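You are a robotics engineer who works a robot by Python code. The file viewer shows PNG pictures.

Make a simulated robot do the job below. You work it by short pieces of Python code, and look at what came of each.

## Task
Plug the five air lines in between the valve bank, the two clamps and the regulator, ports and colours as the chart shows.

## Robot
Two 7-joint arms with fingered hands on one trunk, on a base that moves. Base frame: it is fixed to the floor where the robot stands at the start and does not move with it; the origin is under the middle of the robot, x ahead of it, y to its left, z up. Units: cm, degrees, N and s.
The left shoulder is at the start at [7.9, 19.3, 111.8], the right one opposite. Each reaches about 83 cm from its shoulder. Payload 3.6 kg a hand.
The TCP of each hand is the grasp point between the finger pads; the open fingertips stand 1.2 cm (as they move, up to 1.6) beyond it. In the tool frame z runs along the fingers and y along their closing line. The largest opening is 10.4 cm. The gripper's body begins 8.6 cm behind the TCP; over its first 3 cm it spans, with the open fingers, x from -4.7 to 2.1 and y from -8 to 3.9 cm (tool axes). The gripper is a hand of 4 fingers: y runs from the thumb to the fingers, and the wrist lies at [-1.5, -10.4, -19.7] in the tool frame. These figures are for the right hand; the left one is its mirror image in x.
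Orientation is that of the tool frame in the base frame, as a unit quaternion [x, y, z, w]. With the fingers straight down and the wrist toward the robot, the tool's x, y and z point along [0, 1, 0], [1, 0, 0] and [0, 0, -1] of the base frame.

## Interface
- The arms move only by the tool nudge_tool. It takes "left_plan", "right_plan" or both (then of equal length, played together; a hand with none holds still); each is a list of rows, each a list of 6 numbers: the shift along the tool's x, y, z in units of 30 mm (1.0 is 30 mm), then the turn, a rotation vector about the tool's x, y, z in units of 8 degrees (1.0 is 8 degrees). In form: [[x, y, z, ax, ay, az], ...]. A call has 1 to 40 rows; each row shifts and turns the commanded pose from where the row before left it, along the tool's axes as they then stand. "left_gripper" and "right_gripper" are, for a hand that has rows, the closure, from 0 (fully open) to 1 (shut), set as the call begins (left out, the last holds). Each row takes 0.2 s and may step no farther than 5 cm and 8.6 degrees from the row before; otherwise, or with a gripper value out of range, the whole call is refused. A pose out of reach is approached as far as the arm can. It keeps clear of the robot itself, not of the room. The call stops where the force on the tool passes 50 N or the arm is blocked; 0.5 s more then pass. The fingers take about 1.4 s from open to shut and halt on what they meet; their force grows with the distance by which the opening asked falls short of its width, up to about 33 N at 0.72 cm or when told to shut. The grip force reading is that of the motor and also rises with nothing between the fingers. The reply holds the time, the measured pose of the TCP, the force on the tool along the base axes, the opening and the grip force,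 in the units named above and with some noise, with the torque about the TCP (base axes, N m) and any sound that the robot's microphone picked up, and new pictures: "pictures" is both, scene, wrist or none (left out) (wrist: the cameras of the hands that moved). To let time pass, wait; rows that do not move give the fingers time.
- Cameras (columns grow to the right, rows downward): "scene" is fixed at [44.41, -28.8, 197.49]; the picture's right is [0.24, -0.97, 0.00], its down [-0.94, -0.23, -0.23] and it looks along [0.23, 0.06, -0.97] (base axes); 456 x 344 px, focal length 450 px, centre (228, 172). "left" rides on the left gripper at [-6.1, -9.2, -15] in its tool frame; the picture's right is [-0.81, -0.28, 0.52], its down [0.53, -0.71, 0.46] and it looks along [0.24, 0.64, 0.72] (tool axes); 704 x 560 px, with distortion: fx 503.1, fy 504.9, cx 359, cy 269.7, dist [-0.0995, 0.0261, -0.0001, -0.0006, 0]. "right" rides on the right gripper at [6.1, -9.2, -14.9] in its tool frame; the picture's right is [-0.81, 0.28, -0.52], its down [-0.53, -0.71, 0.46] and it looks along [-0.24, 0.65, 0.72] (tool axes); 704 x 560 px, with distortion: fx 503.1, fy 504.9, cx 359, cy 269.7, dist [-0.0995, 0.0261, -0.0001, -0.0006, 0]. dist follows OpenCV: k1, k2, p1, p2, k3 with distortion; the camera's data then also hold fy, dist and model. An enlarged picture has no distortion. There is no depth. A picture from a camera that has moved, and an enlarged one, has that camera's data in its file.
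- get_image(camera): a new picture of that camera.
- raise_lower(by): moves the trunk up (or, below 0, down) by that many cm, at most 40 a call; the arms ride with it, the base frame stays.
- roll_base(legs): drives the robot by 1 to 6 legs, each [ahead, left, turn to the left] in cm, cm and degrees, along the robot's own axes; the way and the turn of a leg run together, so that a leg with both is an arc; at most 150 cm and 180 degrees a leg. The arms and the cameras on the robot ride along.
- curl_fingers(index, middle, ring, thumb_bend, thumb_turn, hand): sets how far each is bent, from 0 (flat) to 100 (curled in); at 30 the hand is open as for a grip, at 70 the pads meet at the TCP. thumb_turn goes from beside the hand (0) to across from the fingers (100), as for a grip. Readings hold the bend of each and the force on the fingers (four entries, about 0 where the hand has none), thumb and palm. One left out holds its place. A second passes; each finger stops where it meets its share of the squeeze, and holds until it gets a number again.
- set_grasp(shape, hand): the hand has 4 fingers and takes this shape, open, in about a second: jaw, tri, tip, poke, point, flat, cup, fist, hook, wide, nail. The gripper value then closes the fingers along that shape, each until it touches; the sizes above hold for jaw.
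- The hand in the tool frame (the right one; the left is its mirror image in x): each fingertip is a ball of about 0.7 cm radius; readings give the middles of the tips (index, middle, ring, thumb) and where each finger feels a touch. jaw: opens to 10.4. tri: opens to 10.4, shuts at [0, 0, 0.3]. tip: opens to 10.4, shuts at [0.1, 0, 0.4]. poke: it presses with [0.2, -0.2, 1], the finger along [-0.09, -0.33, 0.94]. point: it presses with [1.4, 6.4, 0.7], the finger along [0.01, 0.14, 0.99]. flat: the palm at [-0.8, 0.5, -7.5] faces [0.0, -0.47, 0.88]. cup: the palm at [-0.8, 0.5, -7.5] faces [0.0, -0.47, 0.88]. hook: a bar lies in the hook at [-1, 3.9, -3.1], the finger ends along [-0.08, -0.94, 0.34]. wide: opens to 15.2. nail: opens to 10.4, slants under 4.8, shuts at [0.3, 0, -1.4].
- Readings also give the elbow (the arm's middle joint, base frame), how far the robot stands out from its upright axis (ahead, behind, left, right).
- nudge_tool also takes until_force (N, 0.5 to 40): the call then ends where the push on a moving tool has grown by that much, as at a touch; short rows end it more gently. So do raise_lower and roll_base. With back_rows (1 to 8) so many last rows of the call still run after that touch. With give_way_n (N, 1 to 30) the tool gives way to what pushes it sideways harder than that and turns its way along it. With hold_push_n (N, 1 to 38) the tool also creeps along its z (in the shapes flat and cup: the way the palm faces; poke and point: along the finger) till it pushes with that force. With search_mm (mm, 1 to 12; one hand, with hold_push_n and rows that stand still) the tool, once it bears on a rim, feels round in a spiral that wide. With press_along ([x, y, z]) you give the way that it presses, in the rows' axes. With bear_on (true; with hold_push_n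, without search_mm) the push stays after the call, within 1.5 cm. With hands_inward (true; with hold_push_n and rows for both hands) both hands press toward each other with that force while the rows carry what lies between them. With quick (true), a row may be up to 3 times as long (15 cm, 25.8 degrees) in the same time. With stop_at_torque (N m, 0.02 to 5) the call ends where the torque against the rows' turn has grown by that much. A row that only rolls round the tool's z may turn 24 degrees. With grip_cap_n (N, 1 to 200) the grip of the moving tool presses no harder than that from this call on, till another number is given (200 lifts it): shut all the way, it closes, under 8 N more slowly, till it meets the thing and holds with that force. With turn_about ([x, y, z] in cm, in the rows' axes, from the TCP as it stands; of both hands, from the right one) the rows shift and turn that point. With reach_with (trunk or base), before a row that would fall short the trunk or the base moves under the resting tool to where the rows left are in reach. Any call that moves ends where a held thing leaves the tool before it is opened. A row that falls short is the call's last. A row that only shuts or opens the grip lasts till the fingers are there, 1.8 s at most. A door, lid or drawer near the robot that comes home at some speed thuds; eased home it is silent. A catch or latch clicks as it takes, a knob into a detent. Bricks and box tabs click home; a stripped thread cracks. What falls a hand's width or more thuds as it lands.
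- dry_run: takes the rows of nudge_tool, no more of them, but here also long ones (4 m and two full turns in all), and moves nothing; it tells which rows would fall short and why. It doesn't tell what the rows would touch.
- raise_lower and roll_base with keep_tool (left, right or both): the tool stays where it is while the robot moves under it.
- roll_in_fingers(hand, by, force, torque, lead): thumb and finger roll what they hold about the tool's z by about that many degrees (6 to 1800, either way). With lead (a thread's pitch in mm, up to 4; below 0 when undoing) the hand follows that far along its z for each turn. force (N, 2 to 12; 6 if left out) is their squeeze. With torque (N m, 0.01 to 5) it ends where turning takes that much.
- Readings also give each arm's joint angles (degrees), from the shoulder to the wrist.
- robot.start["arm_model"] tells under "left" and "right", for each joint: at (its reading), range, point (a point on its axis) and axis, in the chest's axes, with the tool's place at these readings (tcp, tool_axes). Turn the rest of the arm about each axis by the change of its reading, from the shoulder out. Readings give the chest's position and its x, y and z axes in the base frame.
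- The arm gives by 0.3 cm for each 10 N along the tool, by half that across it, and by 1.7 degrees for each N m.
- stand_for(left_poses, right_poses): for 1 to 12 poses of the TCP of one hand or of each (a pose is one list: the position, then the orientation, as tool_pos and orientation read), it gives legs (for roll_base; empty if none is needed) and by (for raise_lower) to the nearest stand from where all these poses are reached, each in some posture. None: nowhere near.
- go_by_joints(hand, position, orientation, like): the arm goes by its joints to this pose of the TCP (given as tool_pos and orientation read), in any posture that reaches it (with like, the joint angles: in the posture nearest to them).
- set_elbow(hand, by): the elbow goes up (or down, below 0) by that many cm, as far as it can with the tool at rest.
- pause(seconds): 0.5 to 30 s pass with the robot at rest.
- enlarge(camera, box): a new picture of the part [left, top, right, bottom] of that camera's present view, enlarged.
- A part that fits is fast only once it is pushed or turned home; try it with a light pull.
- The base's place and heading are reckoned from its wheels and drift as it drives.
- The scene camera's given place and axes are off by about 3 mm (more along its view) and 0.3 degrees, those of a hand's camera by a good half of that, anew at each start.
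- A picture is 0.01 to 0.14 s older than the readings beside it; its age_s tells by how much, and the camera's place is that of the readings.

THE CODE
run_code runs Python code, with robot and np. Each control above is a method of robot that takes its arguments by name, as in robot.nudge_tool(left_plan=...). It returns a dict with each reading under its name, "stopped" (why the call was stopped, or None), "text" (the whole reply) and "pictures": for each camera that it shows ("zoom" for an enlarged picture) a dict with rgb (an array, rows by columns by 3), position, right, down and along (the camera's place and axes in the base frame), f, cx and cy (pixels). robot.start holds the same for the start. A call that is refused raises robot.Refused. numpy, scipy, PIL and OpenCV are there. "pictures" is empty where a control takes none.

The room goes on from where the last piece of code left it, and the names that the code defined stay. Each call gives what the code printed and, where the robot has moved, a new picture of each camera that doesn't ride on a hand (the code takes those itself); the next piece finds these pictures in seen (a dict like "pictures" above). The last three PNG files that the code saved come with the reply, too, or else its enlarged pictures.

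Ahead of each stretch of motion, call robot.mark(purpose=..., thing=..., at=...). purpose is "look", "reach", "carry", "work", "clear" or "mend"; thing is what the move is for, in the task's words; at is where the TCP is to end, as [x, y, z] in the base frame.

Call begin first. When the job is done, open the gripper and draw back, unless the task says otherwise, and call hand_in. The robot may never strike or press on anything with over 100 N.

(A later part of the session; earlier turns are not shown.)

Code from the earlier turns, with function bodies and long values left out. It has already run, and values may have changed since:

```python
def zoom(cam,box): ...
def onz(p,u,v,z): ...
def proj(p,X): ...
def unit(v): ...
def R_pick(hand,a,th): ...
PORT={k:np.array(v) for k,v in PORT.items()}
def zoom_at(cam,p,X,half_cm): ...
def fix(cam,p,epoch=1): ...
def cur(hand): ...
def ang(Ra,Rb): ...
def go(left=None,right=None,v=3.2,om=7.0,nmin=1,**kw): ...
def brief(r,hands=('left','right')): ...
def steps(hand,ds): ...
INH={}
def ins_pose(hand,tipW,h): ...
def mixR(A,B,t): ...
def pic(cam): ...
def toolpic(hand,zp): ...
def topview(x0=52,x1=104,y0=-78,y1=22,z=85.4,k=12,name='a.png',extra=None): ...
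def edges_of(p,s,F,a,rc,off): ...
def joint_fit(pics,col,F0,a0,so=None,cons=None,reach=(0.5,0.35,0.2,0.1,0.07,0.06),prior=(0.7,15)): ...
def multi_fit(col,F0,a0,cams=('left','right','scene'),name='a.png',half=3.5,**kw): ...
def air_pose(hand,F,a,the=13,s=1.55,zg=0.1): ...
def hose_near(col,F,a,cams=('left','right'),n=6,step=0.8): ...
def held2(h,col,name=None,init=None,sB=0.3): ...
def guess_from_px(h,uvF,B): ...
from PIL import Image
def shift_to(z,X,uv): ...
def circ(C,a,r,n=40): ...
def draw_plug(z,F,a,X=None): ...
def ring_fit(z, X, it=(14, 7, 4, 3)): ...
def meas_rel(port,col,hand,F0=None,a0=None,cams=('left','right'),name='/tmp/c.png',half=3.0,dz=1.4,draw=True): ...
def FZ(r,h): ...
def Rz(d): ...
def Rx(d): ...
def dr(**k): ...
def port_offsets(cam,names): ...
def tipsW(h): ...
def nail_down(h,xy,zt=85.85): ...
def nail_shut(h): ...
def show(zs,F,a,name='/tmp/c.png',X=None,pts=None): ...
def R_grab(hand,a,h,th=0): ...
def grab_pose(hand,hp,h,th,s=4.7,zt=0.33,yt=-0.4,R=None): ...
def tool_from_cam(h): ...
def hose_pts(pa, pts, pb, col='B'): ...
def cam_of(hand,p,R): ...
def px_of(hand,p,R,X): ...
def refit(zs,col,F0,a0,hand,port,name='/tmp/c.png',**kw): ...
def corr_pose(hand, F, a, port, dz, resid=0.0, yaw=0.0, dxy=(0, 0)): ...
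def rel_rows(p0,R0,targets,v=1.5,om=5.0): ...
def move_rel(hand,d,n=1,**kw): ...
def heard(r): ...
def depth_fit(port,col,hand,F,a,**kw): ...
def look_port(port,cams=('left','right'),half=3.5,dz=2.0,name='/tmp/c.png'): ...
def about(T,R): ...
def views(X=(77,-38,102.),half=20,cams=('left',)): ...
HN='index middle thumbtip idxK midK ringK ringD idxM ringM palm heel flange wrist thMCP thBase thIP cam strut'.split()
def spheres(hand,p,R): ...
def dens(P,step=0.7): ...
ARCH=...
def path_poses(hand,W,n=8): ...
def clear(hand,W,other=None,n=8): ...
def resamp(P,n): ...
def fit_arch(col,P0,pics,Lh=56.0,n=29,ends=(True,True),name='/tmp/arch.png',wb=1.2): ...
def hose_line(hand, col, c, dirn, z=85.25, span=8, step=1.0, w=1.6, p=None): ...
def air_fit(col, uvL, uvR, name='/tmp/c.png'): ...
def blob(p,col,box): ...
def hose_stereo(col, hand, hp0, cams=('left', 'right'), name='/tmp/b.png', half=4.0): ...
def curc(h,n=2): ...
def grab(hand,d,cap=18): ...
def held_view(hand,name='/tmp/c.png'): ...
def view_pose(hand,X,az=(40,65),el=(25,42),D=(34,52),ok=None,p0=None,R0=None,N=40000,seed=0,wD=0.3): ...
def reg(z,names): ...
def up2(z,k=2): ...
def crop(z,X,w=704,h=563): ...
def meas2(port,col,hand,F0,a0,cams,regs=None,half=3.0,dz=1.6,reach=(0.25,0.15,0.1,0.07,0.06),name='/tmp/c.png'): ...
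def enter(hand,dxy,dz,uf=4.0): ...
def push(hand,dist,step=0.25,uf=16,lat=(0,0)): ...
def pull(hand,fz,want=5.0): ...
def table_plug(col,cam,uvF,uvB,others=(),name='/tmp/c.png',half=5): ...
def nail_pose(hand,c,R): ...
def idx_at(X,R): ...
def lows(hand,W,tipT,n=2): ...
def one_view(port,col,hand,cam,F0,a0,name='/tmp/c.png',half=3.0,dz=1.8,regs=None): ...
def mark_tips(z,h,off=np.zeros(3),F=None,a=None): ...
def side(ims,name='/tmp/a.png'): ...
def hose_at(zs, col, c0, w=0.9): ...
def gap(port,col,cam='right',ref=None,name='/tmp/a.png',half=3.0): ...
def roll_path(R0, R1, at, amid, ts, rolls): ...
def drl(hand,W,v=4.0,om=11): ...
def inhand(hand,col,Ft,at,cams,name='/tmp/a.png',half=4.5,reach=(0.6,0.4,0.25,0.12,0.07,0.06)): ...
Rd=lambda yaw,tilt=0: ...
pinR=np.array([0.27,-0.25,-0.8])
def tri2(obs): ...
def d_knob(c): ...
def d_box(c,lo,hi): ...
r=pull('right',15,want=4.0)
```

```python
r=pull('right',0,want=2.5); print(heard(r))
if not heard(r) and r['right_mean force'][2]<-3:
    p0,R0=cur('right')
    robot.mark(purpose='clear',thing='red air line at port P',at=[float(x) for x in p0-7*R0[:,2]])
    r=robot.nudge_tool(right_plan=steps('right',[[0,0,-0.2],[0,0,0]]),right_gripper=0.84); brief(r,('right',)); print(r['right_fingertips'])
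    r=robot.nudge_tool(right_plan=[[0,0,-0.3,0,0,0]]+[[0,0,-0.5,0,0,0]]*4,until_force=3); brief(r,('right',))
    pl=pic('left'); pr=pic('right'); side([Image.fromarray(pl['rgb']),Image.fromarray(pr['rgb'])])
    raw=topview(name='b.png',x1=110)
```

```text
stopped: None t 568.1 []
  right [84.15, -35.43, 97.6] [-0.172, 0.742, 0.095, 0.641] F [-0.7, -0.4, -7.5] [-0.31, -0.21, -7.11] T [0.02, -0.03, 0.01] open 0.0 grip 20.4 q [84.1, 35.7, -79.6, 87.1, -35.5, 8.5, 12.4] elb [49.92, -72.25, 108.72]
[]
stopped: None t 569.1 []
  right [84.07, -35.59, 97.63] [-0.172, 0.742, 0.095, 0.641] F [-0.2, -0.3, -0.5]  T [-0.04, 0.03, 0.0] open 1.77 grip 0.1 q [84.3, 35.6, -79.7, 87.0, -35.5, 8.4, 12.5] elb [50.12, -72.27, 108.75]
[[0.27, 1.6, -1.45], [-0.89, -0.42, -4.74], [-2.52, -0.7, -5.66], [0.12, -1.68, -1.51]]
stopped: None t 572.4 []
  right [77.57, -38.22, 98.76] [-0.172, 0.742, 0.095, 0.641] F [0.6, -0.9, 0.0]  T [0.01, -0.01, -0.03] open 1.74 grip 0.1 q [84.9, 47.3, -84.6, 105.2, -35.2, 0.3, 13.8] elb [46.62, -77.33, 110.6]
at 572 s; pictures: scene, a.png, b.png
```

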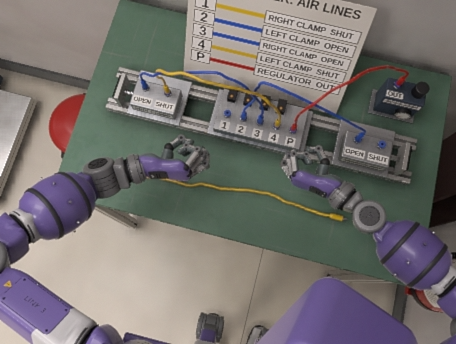

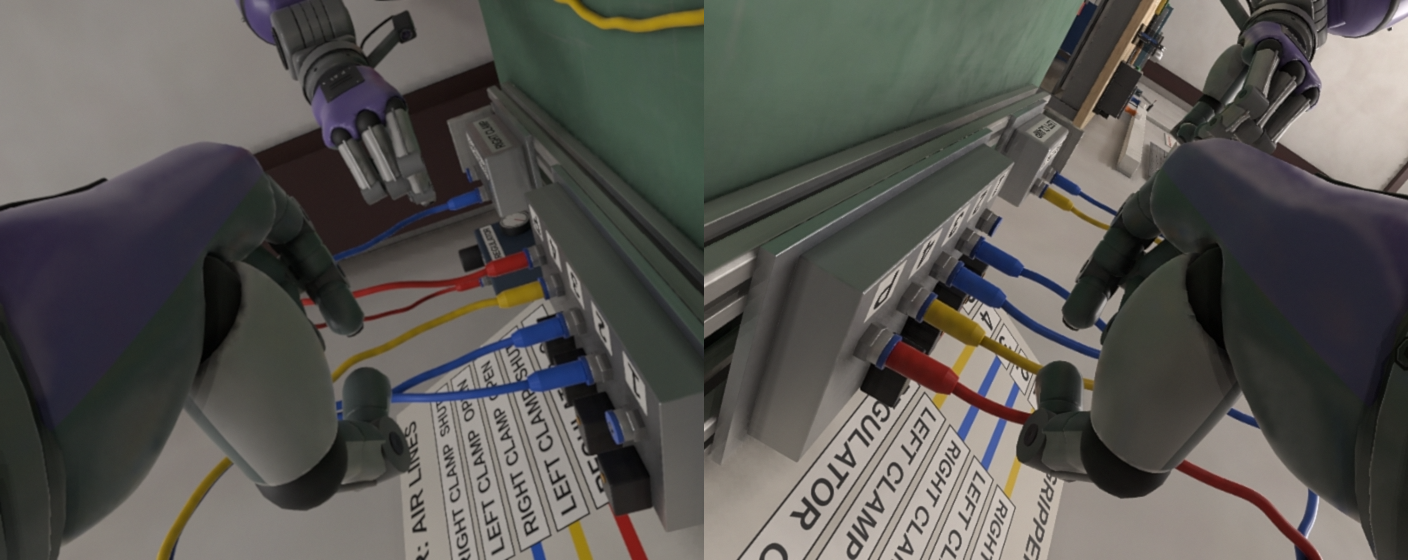

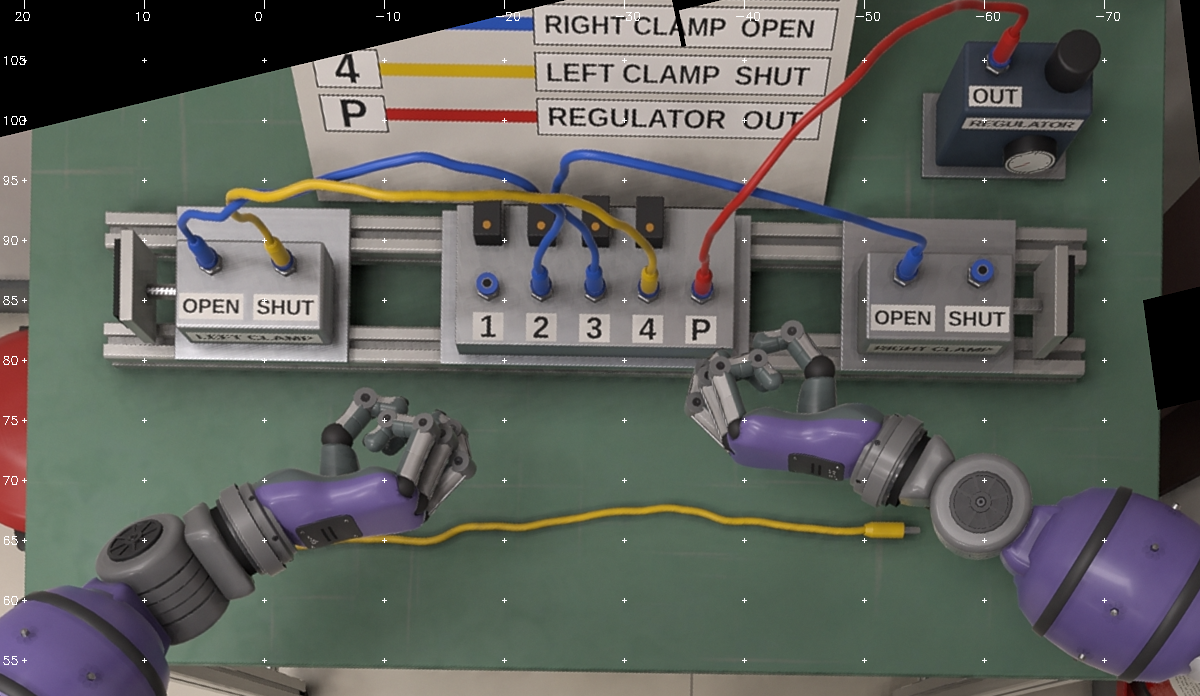

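```python
ps=pic('scene'); zs1=fix('scene',zoom('scene',[215,40,443,212]))
g=np.array([PORT['REG'],PORT['REG']+[0,0,4.5],[98.5,-57,106],[95,-53,112],[90,-47,116],[85.5,-41,114],[83,-37.5,107],[83.4,-36.2,100],PORT['P']])
ARCH['R']=fit_arch('R',g,[pr,ps,zs1,pl],Lh=60,name='/tmp/b.png'); print(np.round(ARCH['R'][::2],1).tolist())
ARCH['B1']=fit_arch('B',ARCH['B1'],[pr,ps,zs1,pl],Lh=60,name='/tmp/B1.png'); print(np.round(ARCH['B1'][::2],1).tolist())
uvF=proj(ps,np.array([65.9,-53.3,85.5])); uvB=proj(ps,np.array([65.9,-50.1,85.5]))
FY,aY,zs=table_plug('Y','scene',uvF,uvB)
print(hose_line('scene','Y',FY-6*aY,aY,span=3,p=zs[0]))
CPy=FY-4.75*aY+[0.1,-0.2,0]; CPy[2]=85.7; RT=R_pick('right',aY,6)
hov=nail_pose('right',CPy+[0,0,3.6],RT); pk=nail_pose('right',CPy,RT); p0,R0=cur('right'); print(ang(R0,RT))
Wp=[(np.array([72,-42,96.]),mixR(R0,RT,0.45)),(np.array([67.5,-47,91.]),mixR(R0,RT,0.88)),(hov,RT)]
INH['right']=(np.array([-4.4,-0.25,-0.3]),unit([-0.995,0,0.1])); FtY,atY=INH['right']
pI,RI=ins_pose('right',PORT['RS']+[0,0,2.4],5)
Rs=roll_path(RT,RI,atY,unit([0.1,-0.7,-0.7]),[0.15,0.45,0.78,0.97],[0.1,0.4,0.75,0.95])
pins=[np.array(v) for v in([68.5,-49.5,94],[73,-52.5,99.5],[77.5,-55.5,102],[81,-57.3,102.6])]
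Wc=[(pk+[0,0,4],RT)]+[(q-R@pinR,R) for q,R in zip(pins,Rs)]+[(pI,RI)]
for p,R in Wp+Wc: 
    w=p+R@[-1.5,-10.4,-19.7]; print(p,'tip',p+R@(FtY+1.4*atY),'wrist',w,'d %.0f'%np.linalg.norm(w-[28.3,-56.1,111.8]),'cam',p+R@[6.1,-9.6,-15.8],'z',R[:,2])
drl('right',Wp+[(pk,RT)]+Wc+[(pI-[0,0,5],RI)])
_=clear('right',Wp); _=clear('right',Wp+[(pk,RT)]+Wc+[(pI-[0,0,4.0],RI)])
```

```text
[[99.6, -58.3, 96.3], [99.3, -58.3, 100.4], [98.5, -56.9, 104.2], [97.1, -54.3, 107.2], [95.4, -51.8, 110.1], [93.3, -49.4, 112.8], [90.8, -46.5, 114.4], [88.3, -43.3, 113.6], [85.6, -40.2, 112.7], [82.3, -37.5, 112.0], [80.8, -35.4, 109.1], [81.4, -35.3, 105.0], [82.2, -35.6, 100.9], [83.3, -36.0, 96.8], [83.5, -36.0, 92.7]]
[[83.6, -27.7, 92.7], [83.7, -27.7, 96.7], [83.9, -27.4, 100.8], [83.8, -26.0, 104.6], [83.8, -25.3, 108.8], [83.5, -25.9, 113.0], [82.8, -28.8, 115.9], [82.1, -32.8, 115.4], [82.1, -36.6, 113.4], [82.1, -40.4, 111.3], [82.2, -43.9, 108.9], [82.9, -46.9, 105.8], [83.6, -49.5, 102.5], [84.2, -51.3, 98.7], [84.4, -51.7, 94.5]]
plug [ 65.73 -53.03  85.53] [-0. -1. -0.] yaw -90
[[ -3.    66.02 -44.04   0.64]
 [ -2.    65.93 -45.03   0.66]
 [ -1.    65.84 -46.03   0.66]
 [  0.    65.72 -47.03   0.66]
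 [  1.    65.67 -48.03   0.66]
 [  2.    65.71 -49.03   0.7 ]
 [  3.    65.79 -50.03   1.14]]
130.16166992588253
roll 90.7971062404424
[ 72. -42.  96.] tip [ 74.54 -45.09 100.2 ] wrist [ 53.15 -48.37 106.14] d 27 cam [ 52.86 -44.52  98.48] z [ 0.77 -0.16 -0.62]
[ 67.5 -47.   91. ] tip [ 68.22 -52.58  92.42] wrist [ 54.24 -46.72 108.96] d 28 cam [ 54.4  -40.02 103.6 ] z [ 0.17 -0.2  -0.97]
[ 65.85 -48.89  87.99] tip [ 65.58 -54.64  88.75] wrist [ 55.45 -48.28 107.73] d 29 cam [ 56.28 -41.14 103.06] z [-0.   -0.1  -0.99]
[ 65.85 -48.89  88.39] tip [ 65.58 -54.64  89.15] wrist [ 55.45 -48.28 108.13] d 28 cam [ 56.28 -41.14 103.46] z [-0.   -0.1  -0.99]
[ 68.88 -49.64  93.22] tip [ 68.81 -55.38  92.42] wrist [ 55.6  -54.38 110.53] d 27 cam [ 56.74 -46.24 108.05] z [ 0.16  0.16 -0.97]
[ 73.67 -52.39  98.94] tip [ 73.62 -57.07  95.51] wrist [ 54.08 -60.45 105.98] d 27 cam [ 56.6  -52.58 108.29] z [ 0.56  0.51 -0.65]
[ 78.32 -55.49 101.68] tip [ 77.95 -57.7   96.33] wrist [ 56.02 -55.57 100.54] d 30 cam [ 60.01 -51.56 107.  ] z [ 0.89  0.41 -0.2 ]
[ 81.8  -57.44 102.27] tip [ 81.1  -57.62  96.51] wrist [ 60.6  -50.45 102.12] d 34 cam [ 65.22 -50.08 109.33] z [ 0.98  0.16 -0.1 ]
[ 85.05 -57.73 102.03] tip [ 84.29 -57.55  96.28] wrist [ 64.47 -49.09 102.51] d 38 cam [ 69.16 -49.48 109.68] z [ 0.99  0.09 -0.1 ]
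rows at waypoints [6, 12, 14, 15, 16, 18, 22, 26, 29, 30, 32] DRY: every row is in reach
right fingertips at the last pose, as now bent (base frame): [[84.1, -59.3, 97.5], [80.5, -57.6, 96.6], [79.5, -57.4, 95.1], [83.7, -56.0, 97.4]]
CLEAR right {'B1': (9.1, 'thIP', 0.12, [83.0, -48.0, 104.0]), 'Y2': (7.2, 'middle', 0.12, [83.0, -32.0, 99.0]), 'B2': (13.2, 'middle', 0.12, [83.0, -25.0, 103.0]), 'R': (4.7, 'middle', 0.12, [82.0, -36.0, 101.0]), 'left': (15.8, 'midK', 0.12, [68.0, -19.0, 102.0])}
CLEAR right {'B1': (1.8, 'thIP', 10.88, [84.0, -51.0, 99.0]), 'Y2': (7.2, 'middle', 0.12, [83.0, -32.0, 99.0]), 'B2': (13.2, 'middle', 0.12, [83.0, -25.0, 103.0]), 'R': (4.7, 'middle', 0.12, [82.0, -36.0, 101.0]), 'left': (15.8, 'midK', 0.12, [68.0, -19.0, 102.0])}
at 572 s; pictures: scene, c.png
```

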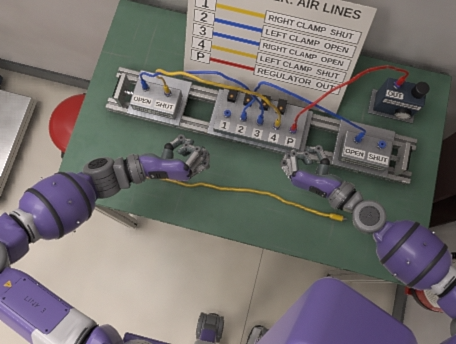

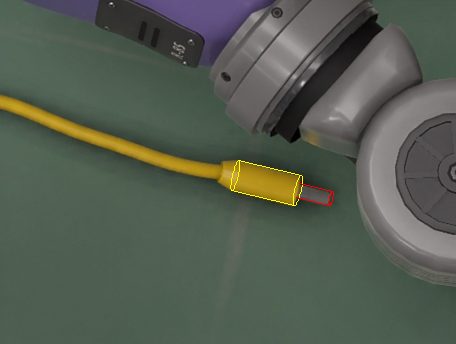

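```python
if dr(right=Wp):
    robot.mark(purpose='reach',thing='last yellow air line, right end',at=[float(x) for x in pk])
    r=go(right=Wp,right_gripper=0.82); print(r['right_fingertips'],tipsW('right'))
    pr=pic('right'); zr=zoom_at('right',pr,FY-4*aY,5.5)
    print(hose_line('right','Y',FY-4.75*aY,aY,span=7,step=1,p=pr,z=85.3))
    zsn=up2(zoom_at('scene',pic('scene'),FY-3*aY,5),2)
    side([mark_tips(zr,'right',F=FY+[0.15,-0.2,0],a=aY),mark_tips(zsn,'right',F=FY,a=aY)])
```

```text
DRY: every row is in reach
stopped: None t 577.3 []
  right [65.96, -48.64, 88.0] [0.708, 0.704, -0.038, 0.037] F [-0.7, -0.2, 0.7]  T [0.0, 0.01, -0.05] open 1.91 grip 0.1 q [66.4, 40.1, -64.7, 124.3, 19.4, -93.5, 65.4] elb [44.43, -74.22, 103.54]
   right err [0.11 0.25 0.01] 0.14 rows 22
[[0.35, 1.76, -1.31], [-0.89, -0.42, -4.74], [-2.42, -0.66, -5.52], [0.12, -1.68, -1.51]] [array([ 67.72, -48.16,  89.26]), array([ 65.54, -49.02,  92.81]), array([ 65.3 , -50.46,  93.75]), array([ 64.28, -48.35,  89.49])]
[[ -7.    66.53 -41.29   0.72]
 [ -6.    66.39 -42.29   0.72]
 [ -5.    66.2  -43.29   0.72]
 [ -4.    66.09 -44.29   0.74]
 [ -3.    66.02 -45.29   0.72]
 [ -2.    65.96 -46.29   0.74]
 [ -1.    65.88 -47.28   0.74]
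 [  0.    65.81 -48.28   0.74]
 [  1.    65.82 -49.28   0.72]
 [  4.    66.58 -52.29   0.1 ]]
at 577 s; pictures: scene, a.png
```

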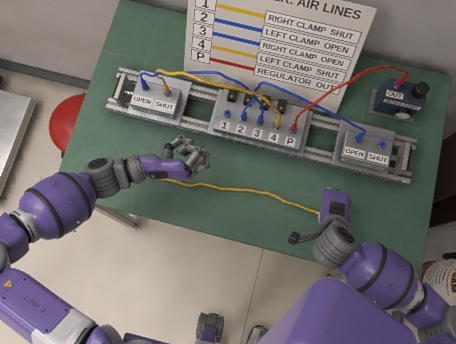

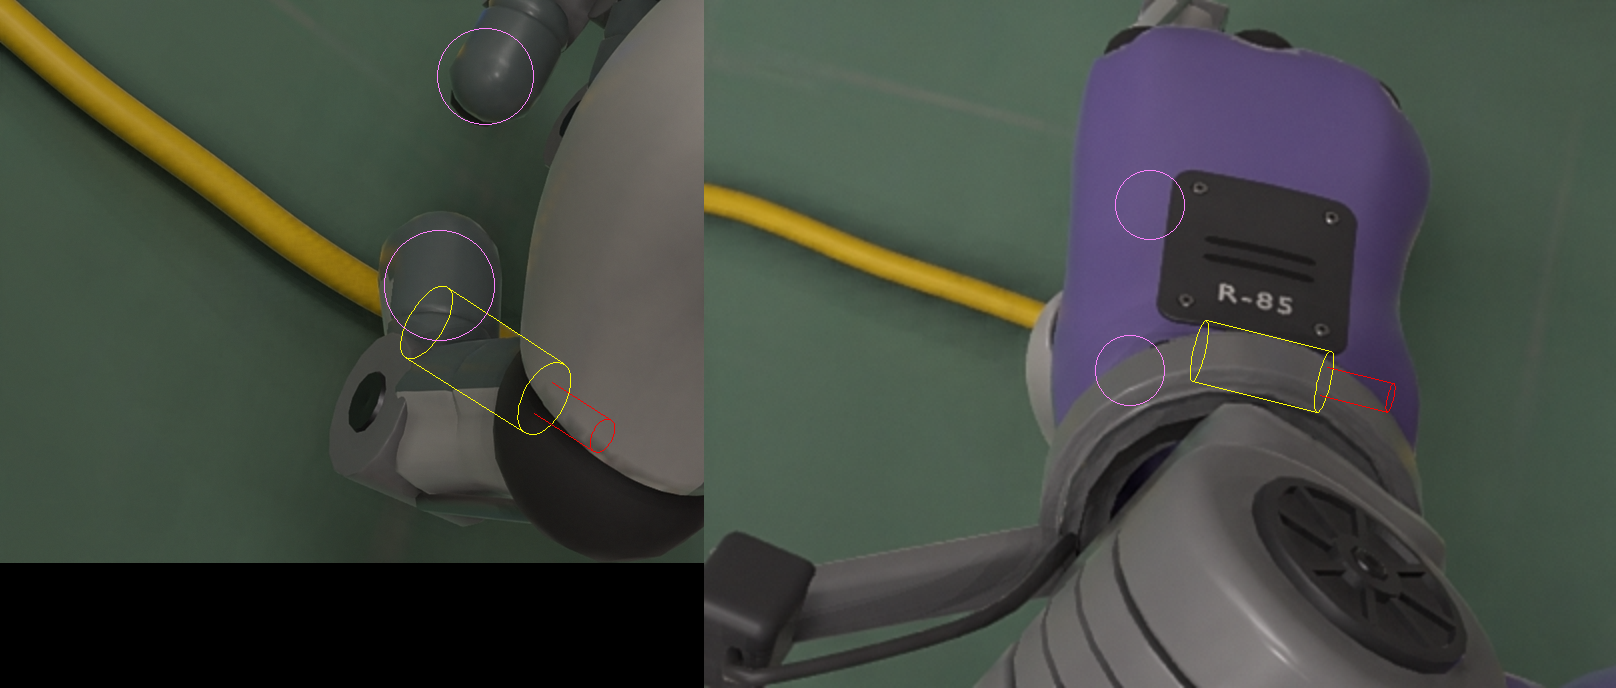

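```python
r=nail_down('right',(65.87,-48.52),zt=85.7)
z1=zoom('right',[200,260,440,451])
if r['stopped']:
    r=nail_shut('right'); z2=zoom('right',[200,260,440,451]); side([Image.fromarray(z1['rgb']),Image.fromarray(z2['rgb'])])
```

```text
stopped: stopped in row 7 (right hand): the force on the tool changed by as much as was asked; the commanded pose now lies on the row's line, as far along as the tool got t 580.1 []
  right [65.72, -49.08, 84.38] [0.708, 0.704, -0.037, 0.038] F [0.1, 0.4, 0.8]  T [0.02, 0.0, 0.01] open 1.9 grip 0.0 q [63.8, 40.5, -67.6, 120.9, 15.4, -88.3, 66.8] elb [43.22, -74.69, 102.56]
  right index [ 67.46 -48.62  85.79] thumb [ 64.04 -48.79  85.87] touch [array([ 66.92, -48.33,  85.01])]
stopped: None t 582.4 []
  right [65.94, -48.86, 84.42] [0.708, 0.704, -0.037, 0.038] F [-0.8, -0.3, 2.3] [0.64, -0.09, 2.36] T [0.04, -0.04, -0.01] open 0.13 grip 5.6 q [63.8, 40.6, -67.6, 121.1, 15.4, -88.3, 66.8] elb [43.5, -74.58, 102.53]
  right index [ 66.54 -48.31  85.73] thumb [ 64.8  -48.37  85.86] touch [array([ 66.86, -48.02,  84.99])]
[[0.41, 0.6, -1.36], [-0.93, -0.27, -5.64], [-2.4, -0.6, -6.35], [0.33, -1.14, -1.49]]
at 582 s; pictures: scene, a.png
```

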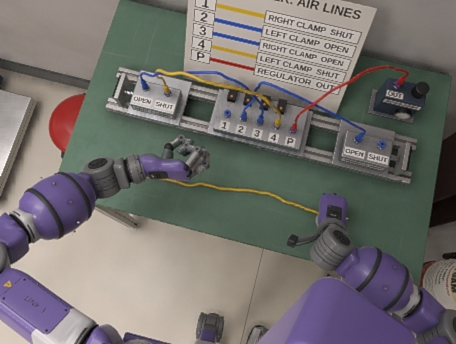

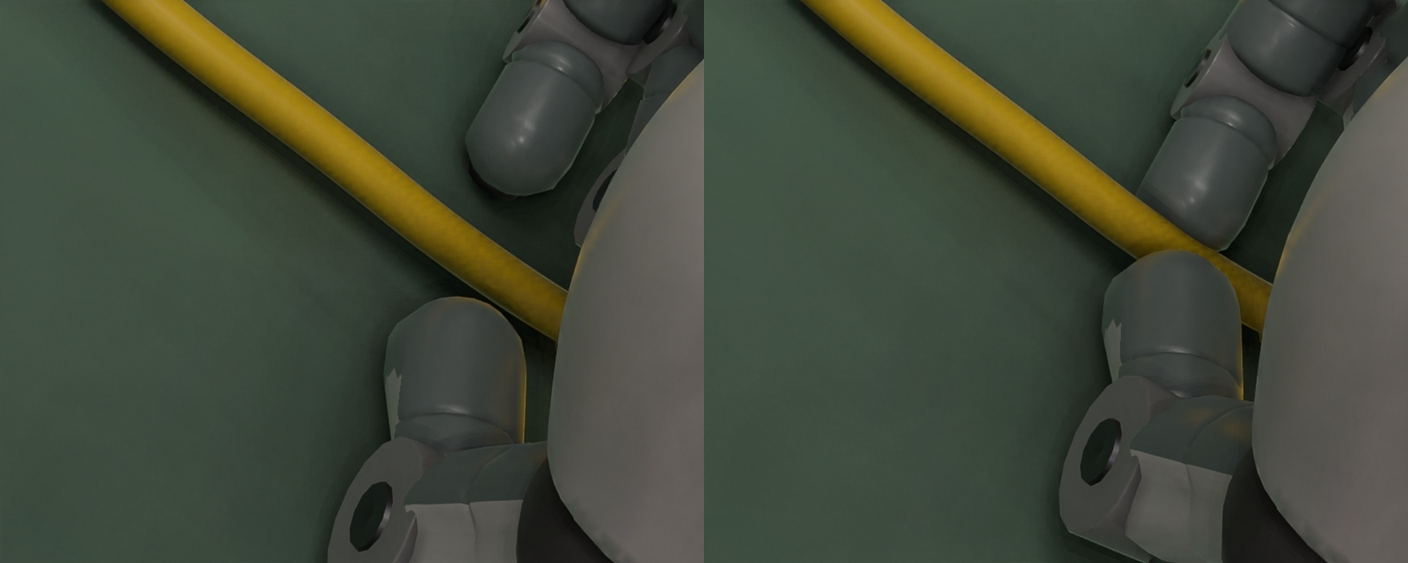

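```python
robot.mark(purpose='carry',thing='last yellow air line, plug to RIGHT CLAMP SHUT',at=[float(x) for x in pI])
r=robot.nudge_tool(right_plan=steps('right',[[0.1,0,0.8]]*5),grip_cap_n=20); brief(r,('right',)); print(r['right_fingertips'])
pl=pic('left'); p,R=cur('right'); print(proj(pl,p))
z1=zoom('right',[200,260,440,451]); zl=zoom_at('left',pl,p+[0,-2,0],4); zsn=up2(zoom_at('scene',pic('scene'),p+[0,-3,0],5),2)
side([Image.fromarray(z1['rgb']),Image.fromarray(zl['rgb'])]); side([Image.fromarray(zsn['rgb'])],'/tmp/b.png')
```

```text
stopped: None t 583.8 []
  right [66.17, -49.02, 88.29] [0.708, 0.704, -0.037, 0.038] F [0.4, -0.6, -0.2]  T [-0.02, -0.01, -0.01] open 0.0 grip 8.7 q [67.0, 40.4, -64.4, 124.2, 20.0, -93.4, 65.0] elb [44.74, -74.56, 103.81]
[[0.7, 0.56, -1.23], [-0.85, -0.29, -5.83], [-2.56, -0.36, -6.67], [0.31, -0.97, -1.44]]
[491.95  -0.43]
at 584 s; pictures: scene, a.png, b.png
```

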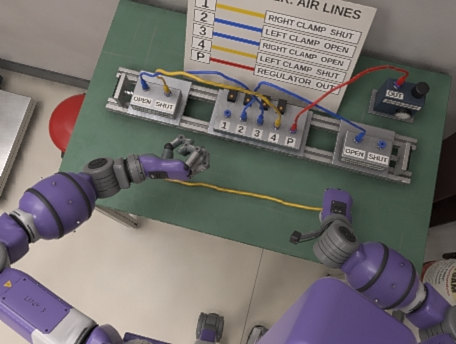

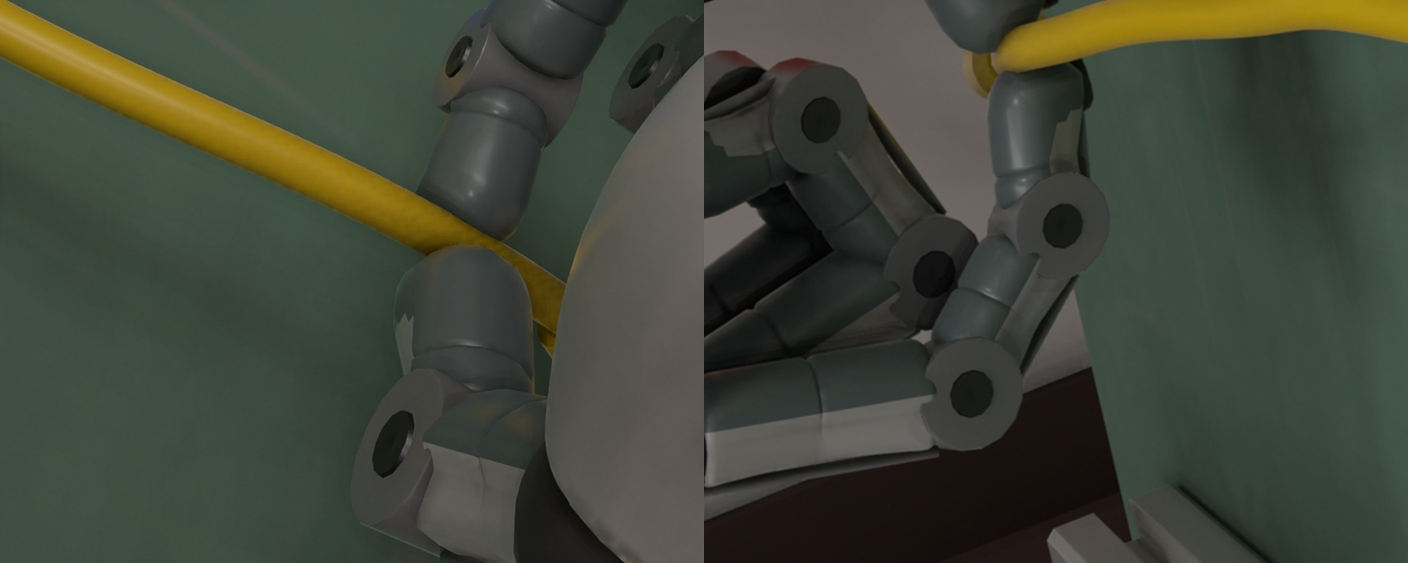

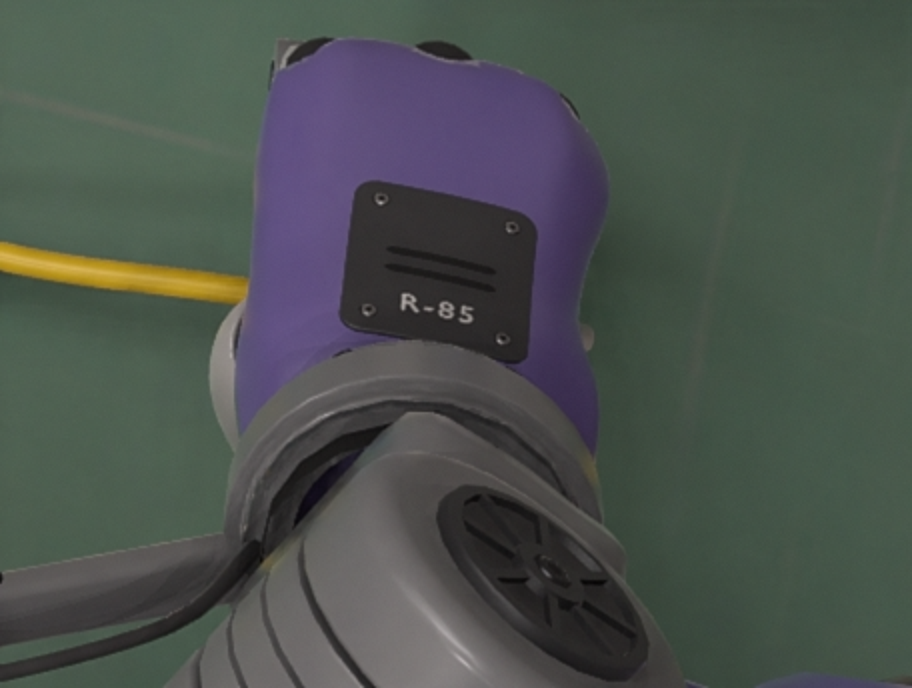

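```python
p0,R0=cur('right'); INH['right']=(np.array([-4.5,-0.25,-0.8]),unit([-0.995,0,0.08])); FtY,atY=INH['right']
pI,RI=ins_pose('right',PORT['RS']+[0,0,2.4],5)
Rs=roll_path(R0,RI,atY,unit([0.1,-0.7,-0.7]),[0.15,0.45,0.78,0.97],[0.1,0.4,0.75,0.95])
pins=[np.array(v) for v in([68.5,-49.5,94],[73,-52.5,99.5],[77.5,-55.5,102],[81,-57.3,102.6])]
Wc=[(q-R@pinR,R) for q,R in zip(pins,Rs)]+[(pI,RI)]
if dr(right=Wc[:4]):
    r=go(right=Wc[:4],v=1.8,om=5.5); print(r['right_fingertips'])
    pl=pic('left'); pr=pic('right'); side([Image.fromarray(pl['rgb']),Image.fromarray(pr['rgb'])],'/tmp/b.png')
    p,R=cur('right'); F0=p+R@FtY
    zl=zoom_at('left',pl,F0+[0,0,1],5); zsn=up2(zoom_at('scene',pic('scene'),F0+[0,0,1],5),2); show([zl,zsn],F0,R@atY,'/tmp/a.png')
```

```text
roll 90.75207973056136
DRY: every row is in reach
stopped: None t 589.3 []
  right [82.16, -57.25, 102.2] [0.732, 0.08, 0.675, -0.041] F [0.1, -0.2, 0.1]  T [-0.02, -0.03, -0.02] open 0.0 grip 8.9 q [36.8, 11.3, -21.1, 108.1, -53.2, -58.1, 142.8] elb [35.9, -61.34, 91.96]
   right err [ 0.35  0.19 -0.08] 0.72 rows 26
[[0.37, 0.6, -1.29], [-0.85, -0.29, -5.83], [-2.56, -0.36, -6.67], [0.19, -0.96, -1.55]]
at 589 s; pictures: scene, b.png, a.png
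```

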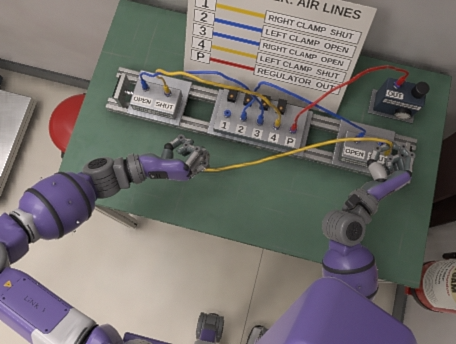

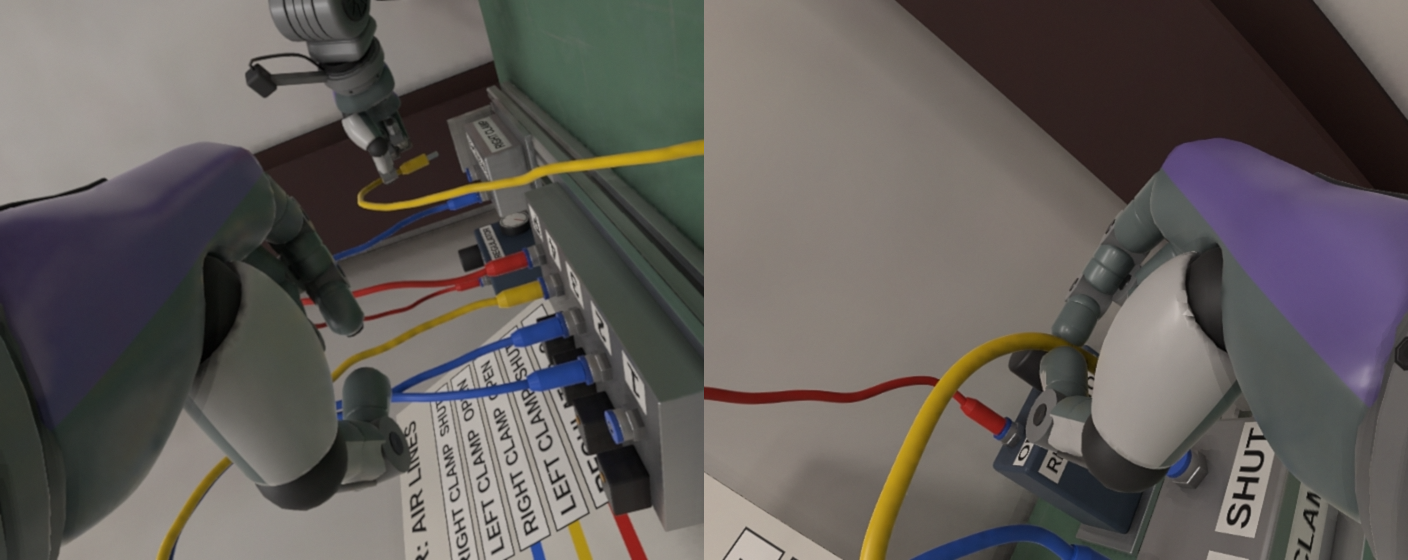

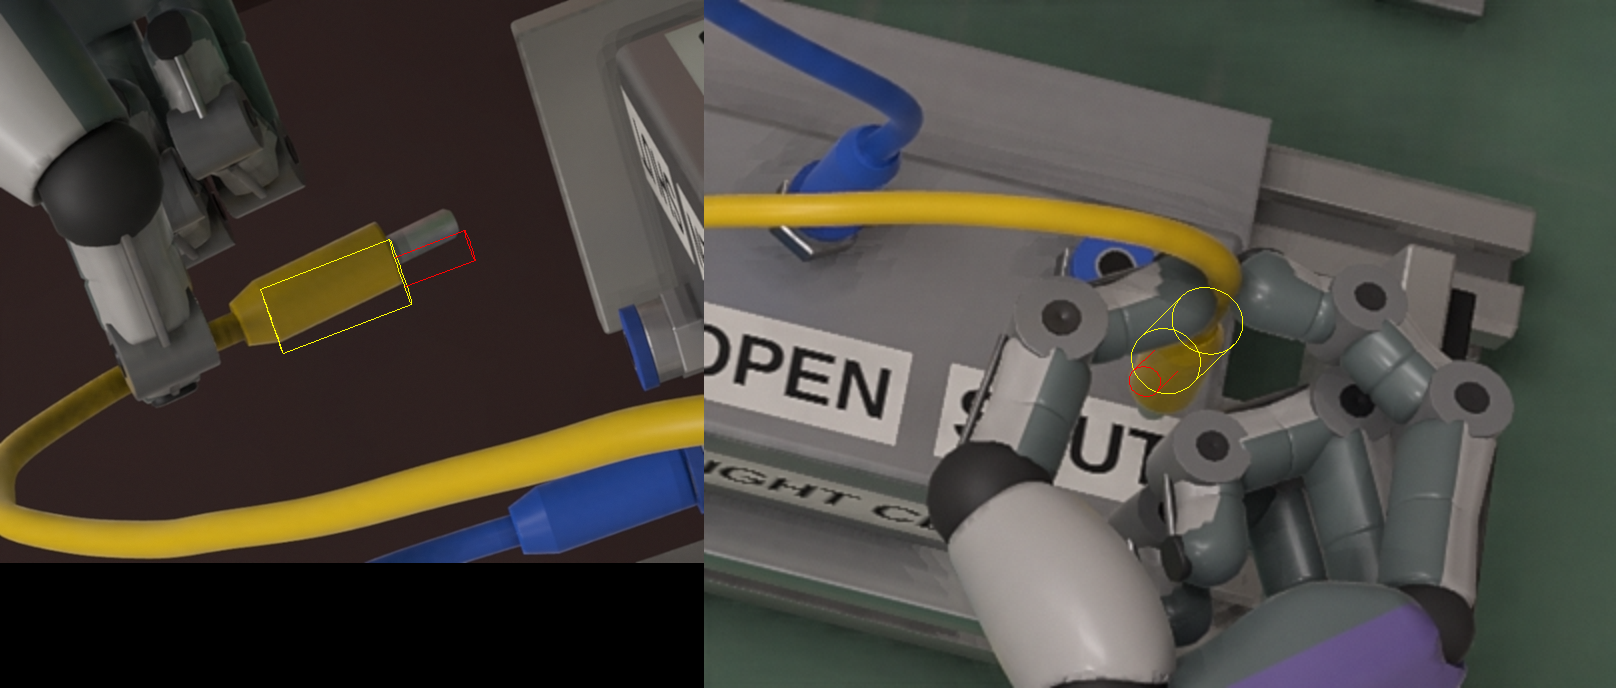

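```python
zl2=reg(zl,['RS']); zs3=dict(zsn); zs3['position']=np.array(zsn['position'])+[0.2,-0.25,0.06]
Fa=tri2([(zl2,(390,255)),(zs3,(1168-704,385))]); print(Fa)
F,a=refit([zl2,zs3],'Y',Fa,unit([-0.1,-0.03,-1]),'right','RS',reach=(0.3,0.2,0.12,0.07,0.06),name='/tmp/b.png')
(p0,R0),(p1,R1),(Fp,ap)=corr_pose('right',F,a,'RS',1.0,resid=0,yaw=-3)
print(p1-p0,ang(R0,R1),R1[:,2]); C,rr=spheres('right',p1-[0,0,2.8],R1); print({n:np.round(c,1).tolist() for n,c in zip(HN,C) if n in('ringK','ringD','ringM','palm','heel','flange','wrist','thIP')})
```

```text
reg RS [ 0.09  0.05 -0.17] grow -0.5 n 88 rms 0.46
[ 80.8  -57.81  97.71]
tip-hole [-3.72 -0.06  2.46] axis [-0.13  0.08 -0.99] tilt 8.6 cost 19.4 inhand [-4.57 -0.12 -1.1 ] [-0.99 -0.15 -0.03]
[ 3.    0.48 -1.34] 9.115284611074303 [0.99 0.11 0.03]
{'ringK': [81.4, -61.5, 95.8], 'ringD': [81.7, -58.9, 95.5], 'ringM': [78.0, -60.7, 95.3], 'palm': [76.0, -58.4, 96.8], 'heel': [73.6, -56.1, 96.2], 'flange': [70.8, -53.3, 95.3], 'wrist': [64.6, -49.1, 94.4], 'thIP': [82.2, -52.9, 97.5]}
at 589 s; pictures: b.png
```

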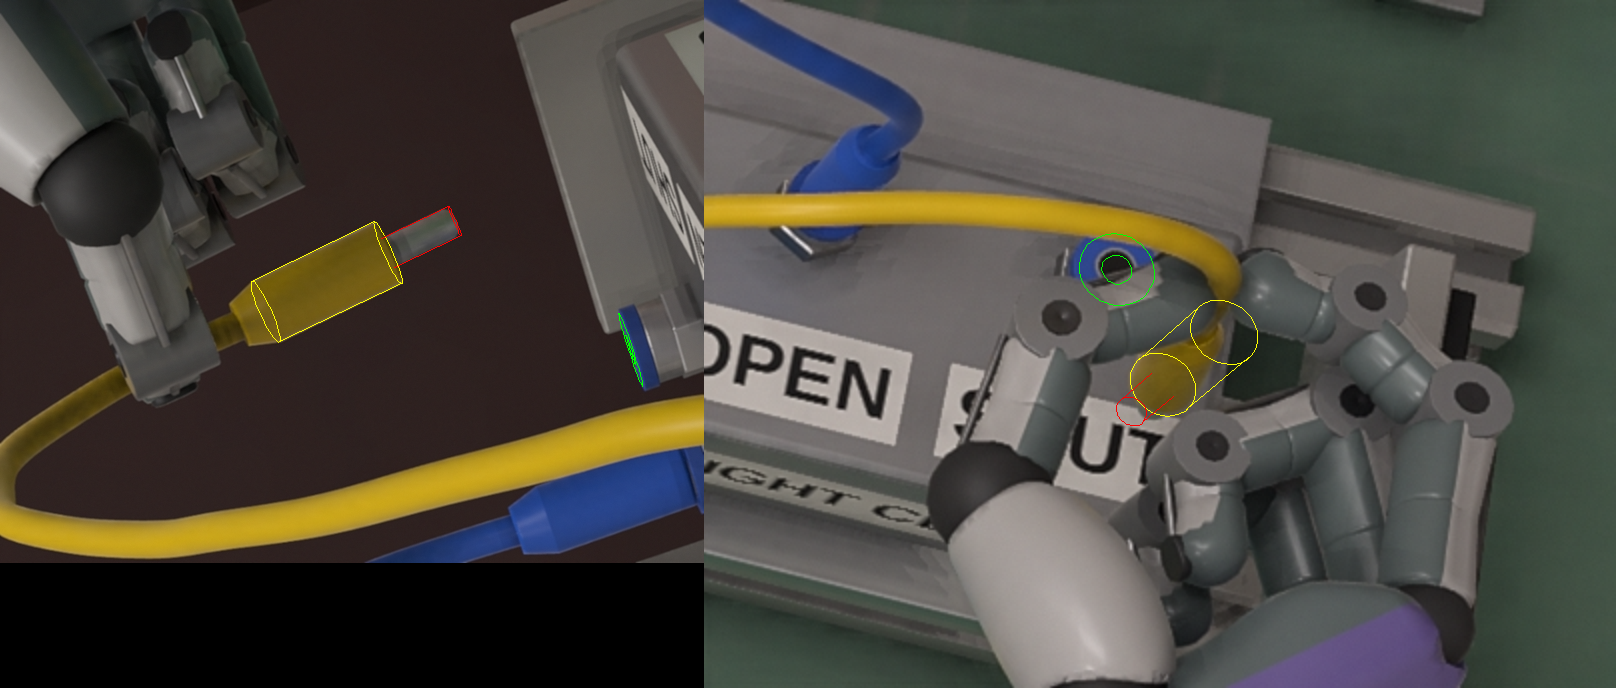

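```python
zs4=up2(zoom_at('scene',pic('scene'),F+[0,0,1],2),3); zs4=dict(zs4); zs4['position']=np.array(zs4['position'])+[0.2,-0.25,0.06]
zc=crop(zs4,F+[0.8,0,0.5],w=704,h=563); print(proj(zc,PORT['RS']))
side([Image.fromarray(zc['rgb']),draw_plug(zc,F,a,PORT['RS'])])
```

```text
[261.69 180.34]
at 589 s; pictures: a.png
```

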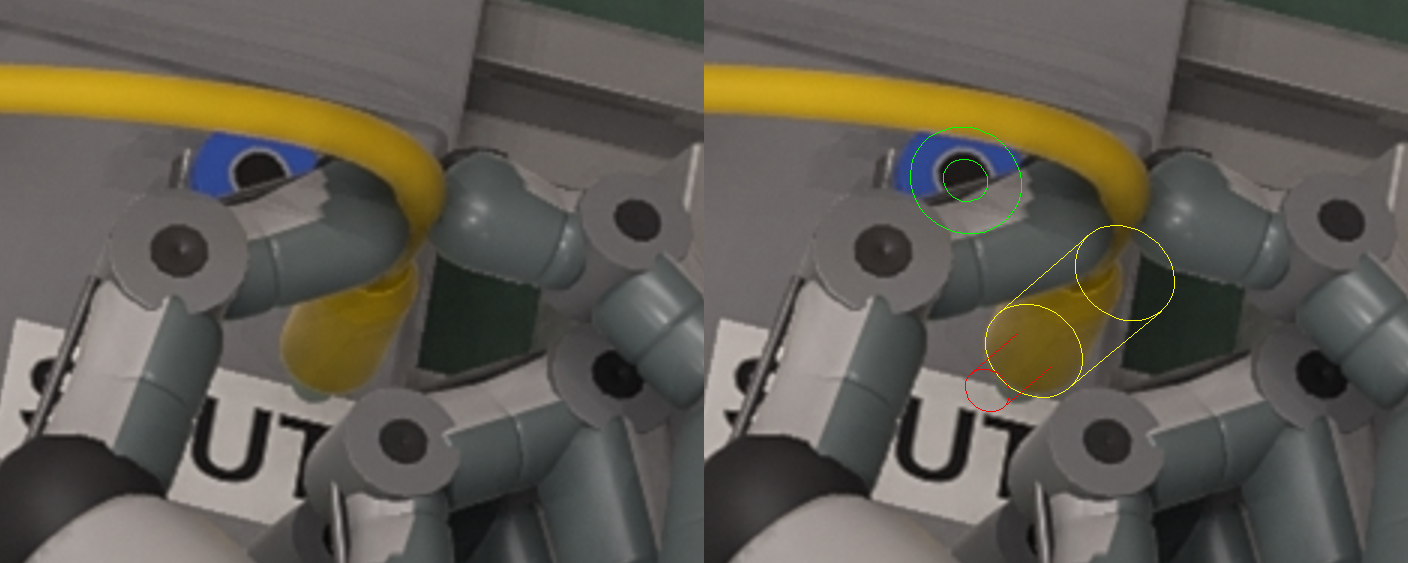

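```python
o=np.array([2.7,5.3])
Tp=tri2([(zl2,(453,221)),(zc,np.array([312,380])+o)]); Fa=tri2([(zl2,(388,252)),(zc,np.array([330,349])+o)]); Ca=tri2([(zl2,(238,325)),(zc,np.array([383,262])+o)])
a=unit(Tp-Ca); F=Fa; print(Tp,Fa,Ca,a,np.linalg.norm(Tp-Ca))
p,R=curc('right',1); print('inhand',R.T@(F-p),R.T@a)
(p0,R0),(p1,R1),(Fp,ap)=corr_pose('right',F,a,'RS',1.0,resid=3,yaw=-3)
print(p1-p0,ang(R0,R1),R1[:,2],ap); C,rr=spheres('right',p1-[0,0,2.8],R1); print({n:np.round(c,1).tolist() for n,c in zip(HN,C) if n in('ringK','ringD','ringM','palm','heel','flange','wrist','thIP')})
```

```text
[ 80.71 -57.98  96.38] [ 80.72 -57.75  97.73] [ 80.88 -57.3  100.89] [-0.04 -0.15 -0.99] 4.565020013675738
inhand [-4.58 -0.09 -1.13] [-1.    0.09  0.02]
[ 3.47 -0.24 -1.39] 6.588113432813027 [ 0.99  0.12 -0.04] [-0.02 -0.05 -1.  ]
{'ringK': [81.7, -61.8, 95.3], 'ringD': [81.9, -59.2, 95.5], 'ringM': [78.3, -61.0, 95.3], 'palm': [76.4, -59.0, 97.4], 'heel': [73.9, -56.7, 97.4], 'flange': [71.0, -53.8, 97.3], 'wrist': [64.8, -49.6, 97.7], 'thIP': [82.7, -53.7, 98.5]}
at 589 s; pictures: none, as the robot has not moved
```

```python
rows=rel_rows(p0,R0,[(p0+(p1-p0)*[0.75,0.75,0.3],mixR(R0,R1,0.7)),(p1,R1)],v=0.7,om=2.5)
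r=robot.nudge_tool(right_plan=rows,until_force=4); brief(r,('right',)); print(r['right_fingertips'])
def two_views(port,hand,viewer,col,F0,a0,refs):
    X=PORT[port]; zl=reg(zoom_at(viewer,pic(viewer),X+[0,0,2.2],3.6),[port])
    ps=pic('scene'); zs=up2(zoom_at('scene',ps,X+[0,0,1.5],2),3); zs=dict(zs); zs['position']=np.array(zs['position'])+refs
    zc=crop(zs,X+[0,0,2],w=704,h=563)
    out=joint_fit([zl],col,F0,a0,so=[1e-3],reach=(0.5,0.3,0.15,0.08,0.06)); F,a=out[0],unit(out[1])
    d=unit(F-zl['position']); F=F-d*((F-F0)@d); a=unit(a-d*((a-a0)@d))
    print('viewer only: tip-hole',F+1.4*a-X,'axis',a)
    side([draw_plug(zl,F,a,X),draw_plug(zc,F,a,X),Image.fromarray(zc['rgb'])]); return F,a,zl,zc
SO=np.array([0.2,-0.25,0.06])+(PORT['RS']-onz(zc,259,175,PORT['RS'][2])); print(SO)
F,a,zl2,zc=two_views('RS','right','left','Y',Fp,ap,SO)
```

```text
stopped: None t 591.2 []
  right [85.71, -57.59, 100.99] [0.72, 0.028, 0.691, -0.052] F [0.2, 0.1, -0.1]  T [-0.01, 0.0, 0.01] open 0.0 grip 8.9 q [42.9, 9.4, -22.4, 96.9, -56.2, -58.6, 153.9] elb [38.94, -60.32, 92.89]
[[0.37, 0.6, -1.29], [-0.85, -0.29, -5.83], [-2.56, -0.36, -6.67], [0.19, -0.96, -1.55]]
[ 0.14 -0.3   0.06]
  reg RS [ 0.08  0.04 -0.16] grow -0.5 n 90 rms 0.50
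viewer only: tip-hole [0.01 0.   0.93] axis [-0.02 -0.05 -1.  ]
at 591 s; pictures: scene
```

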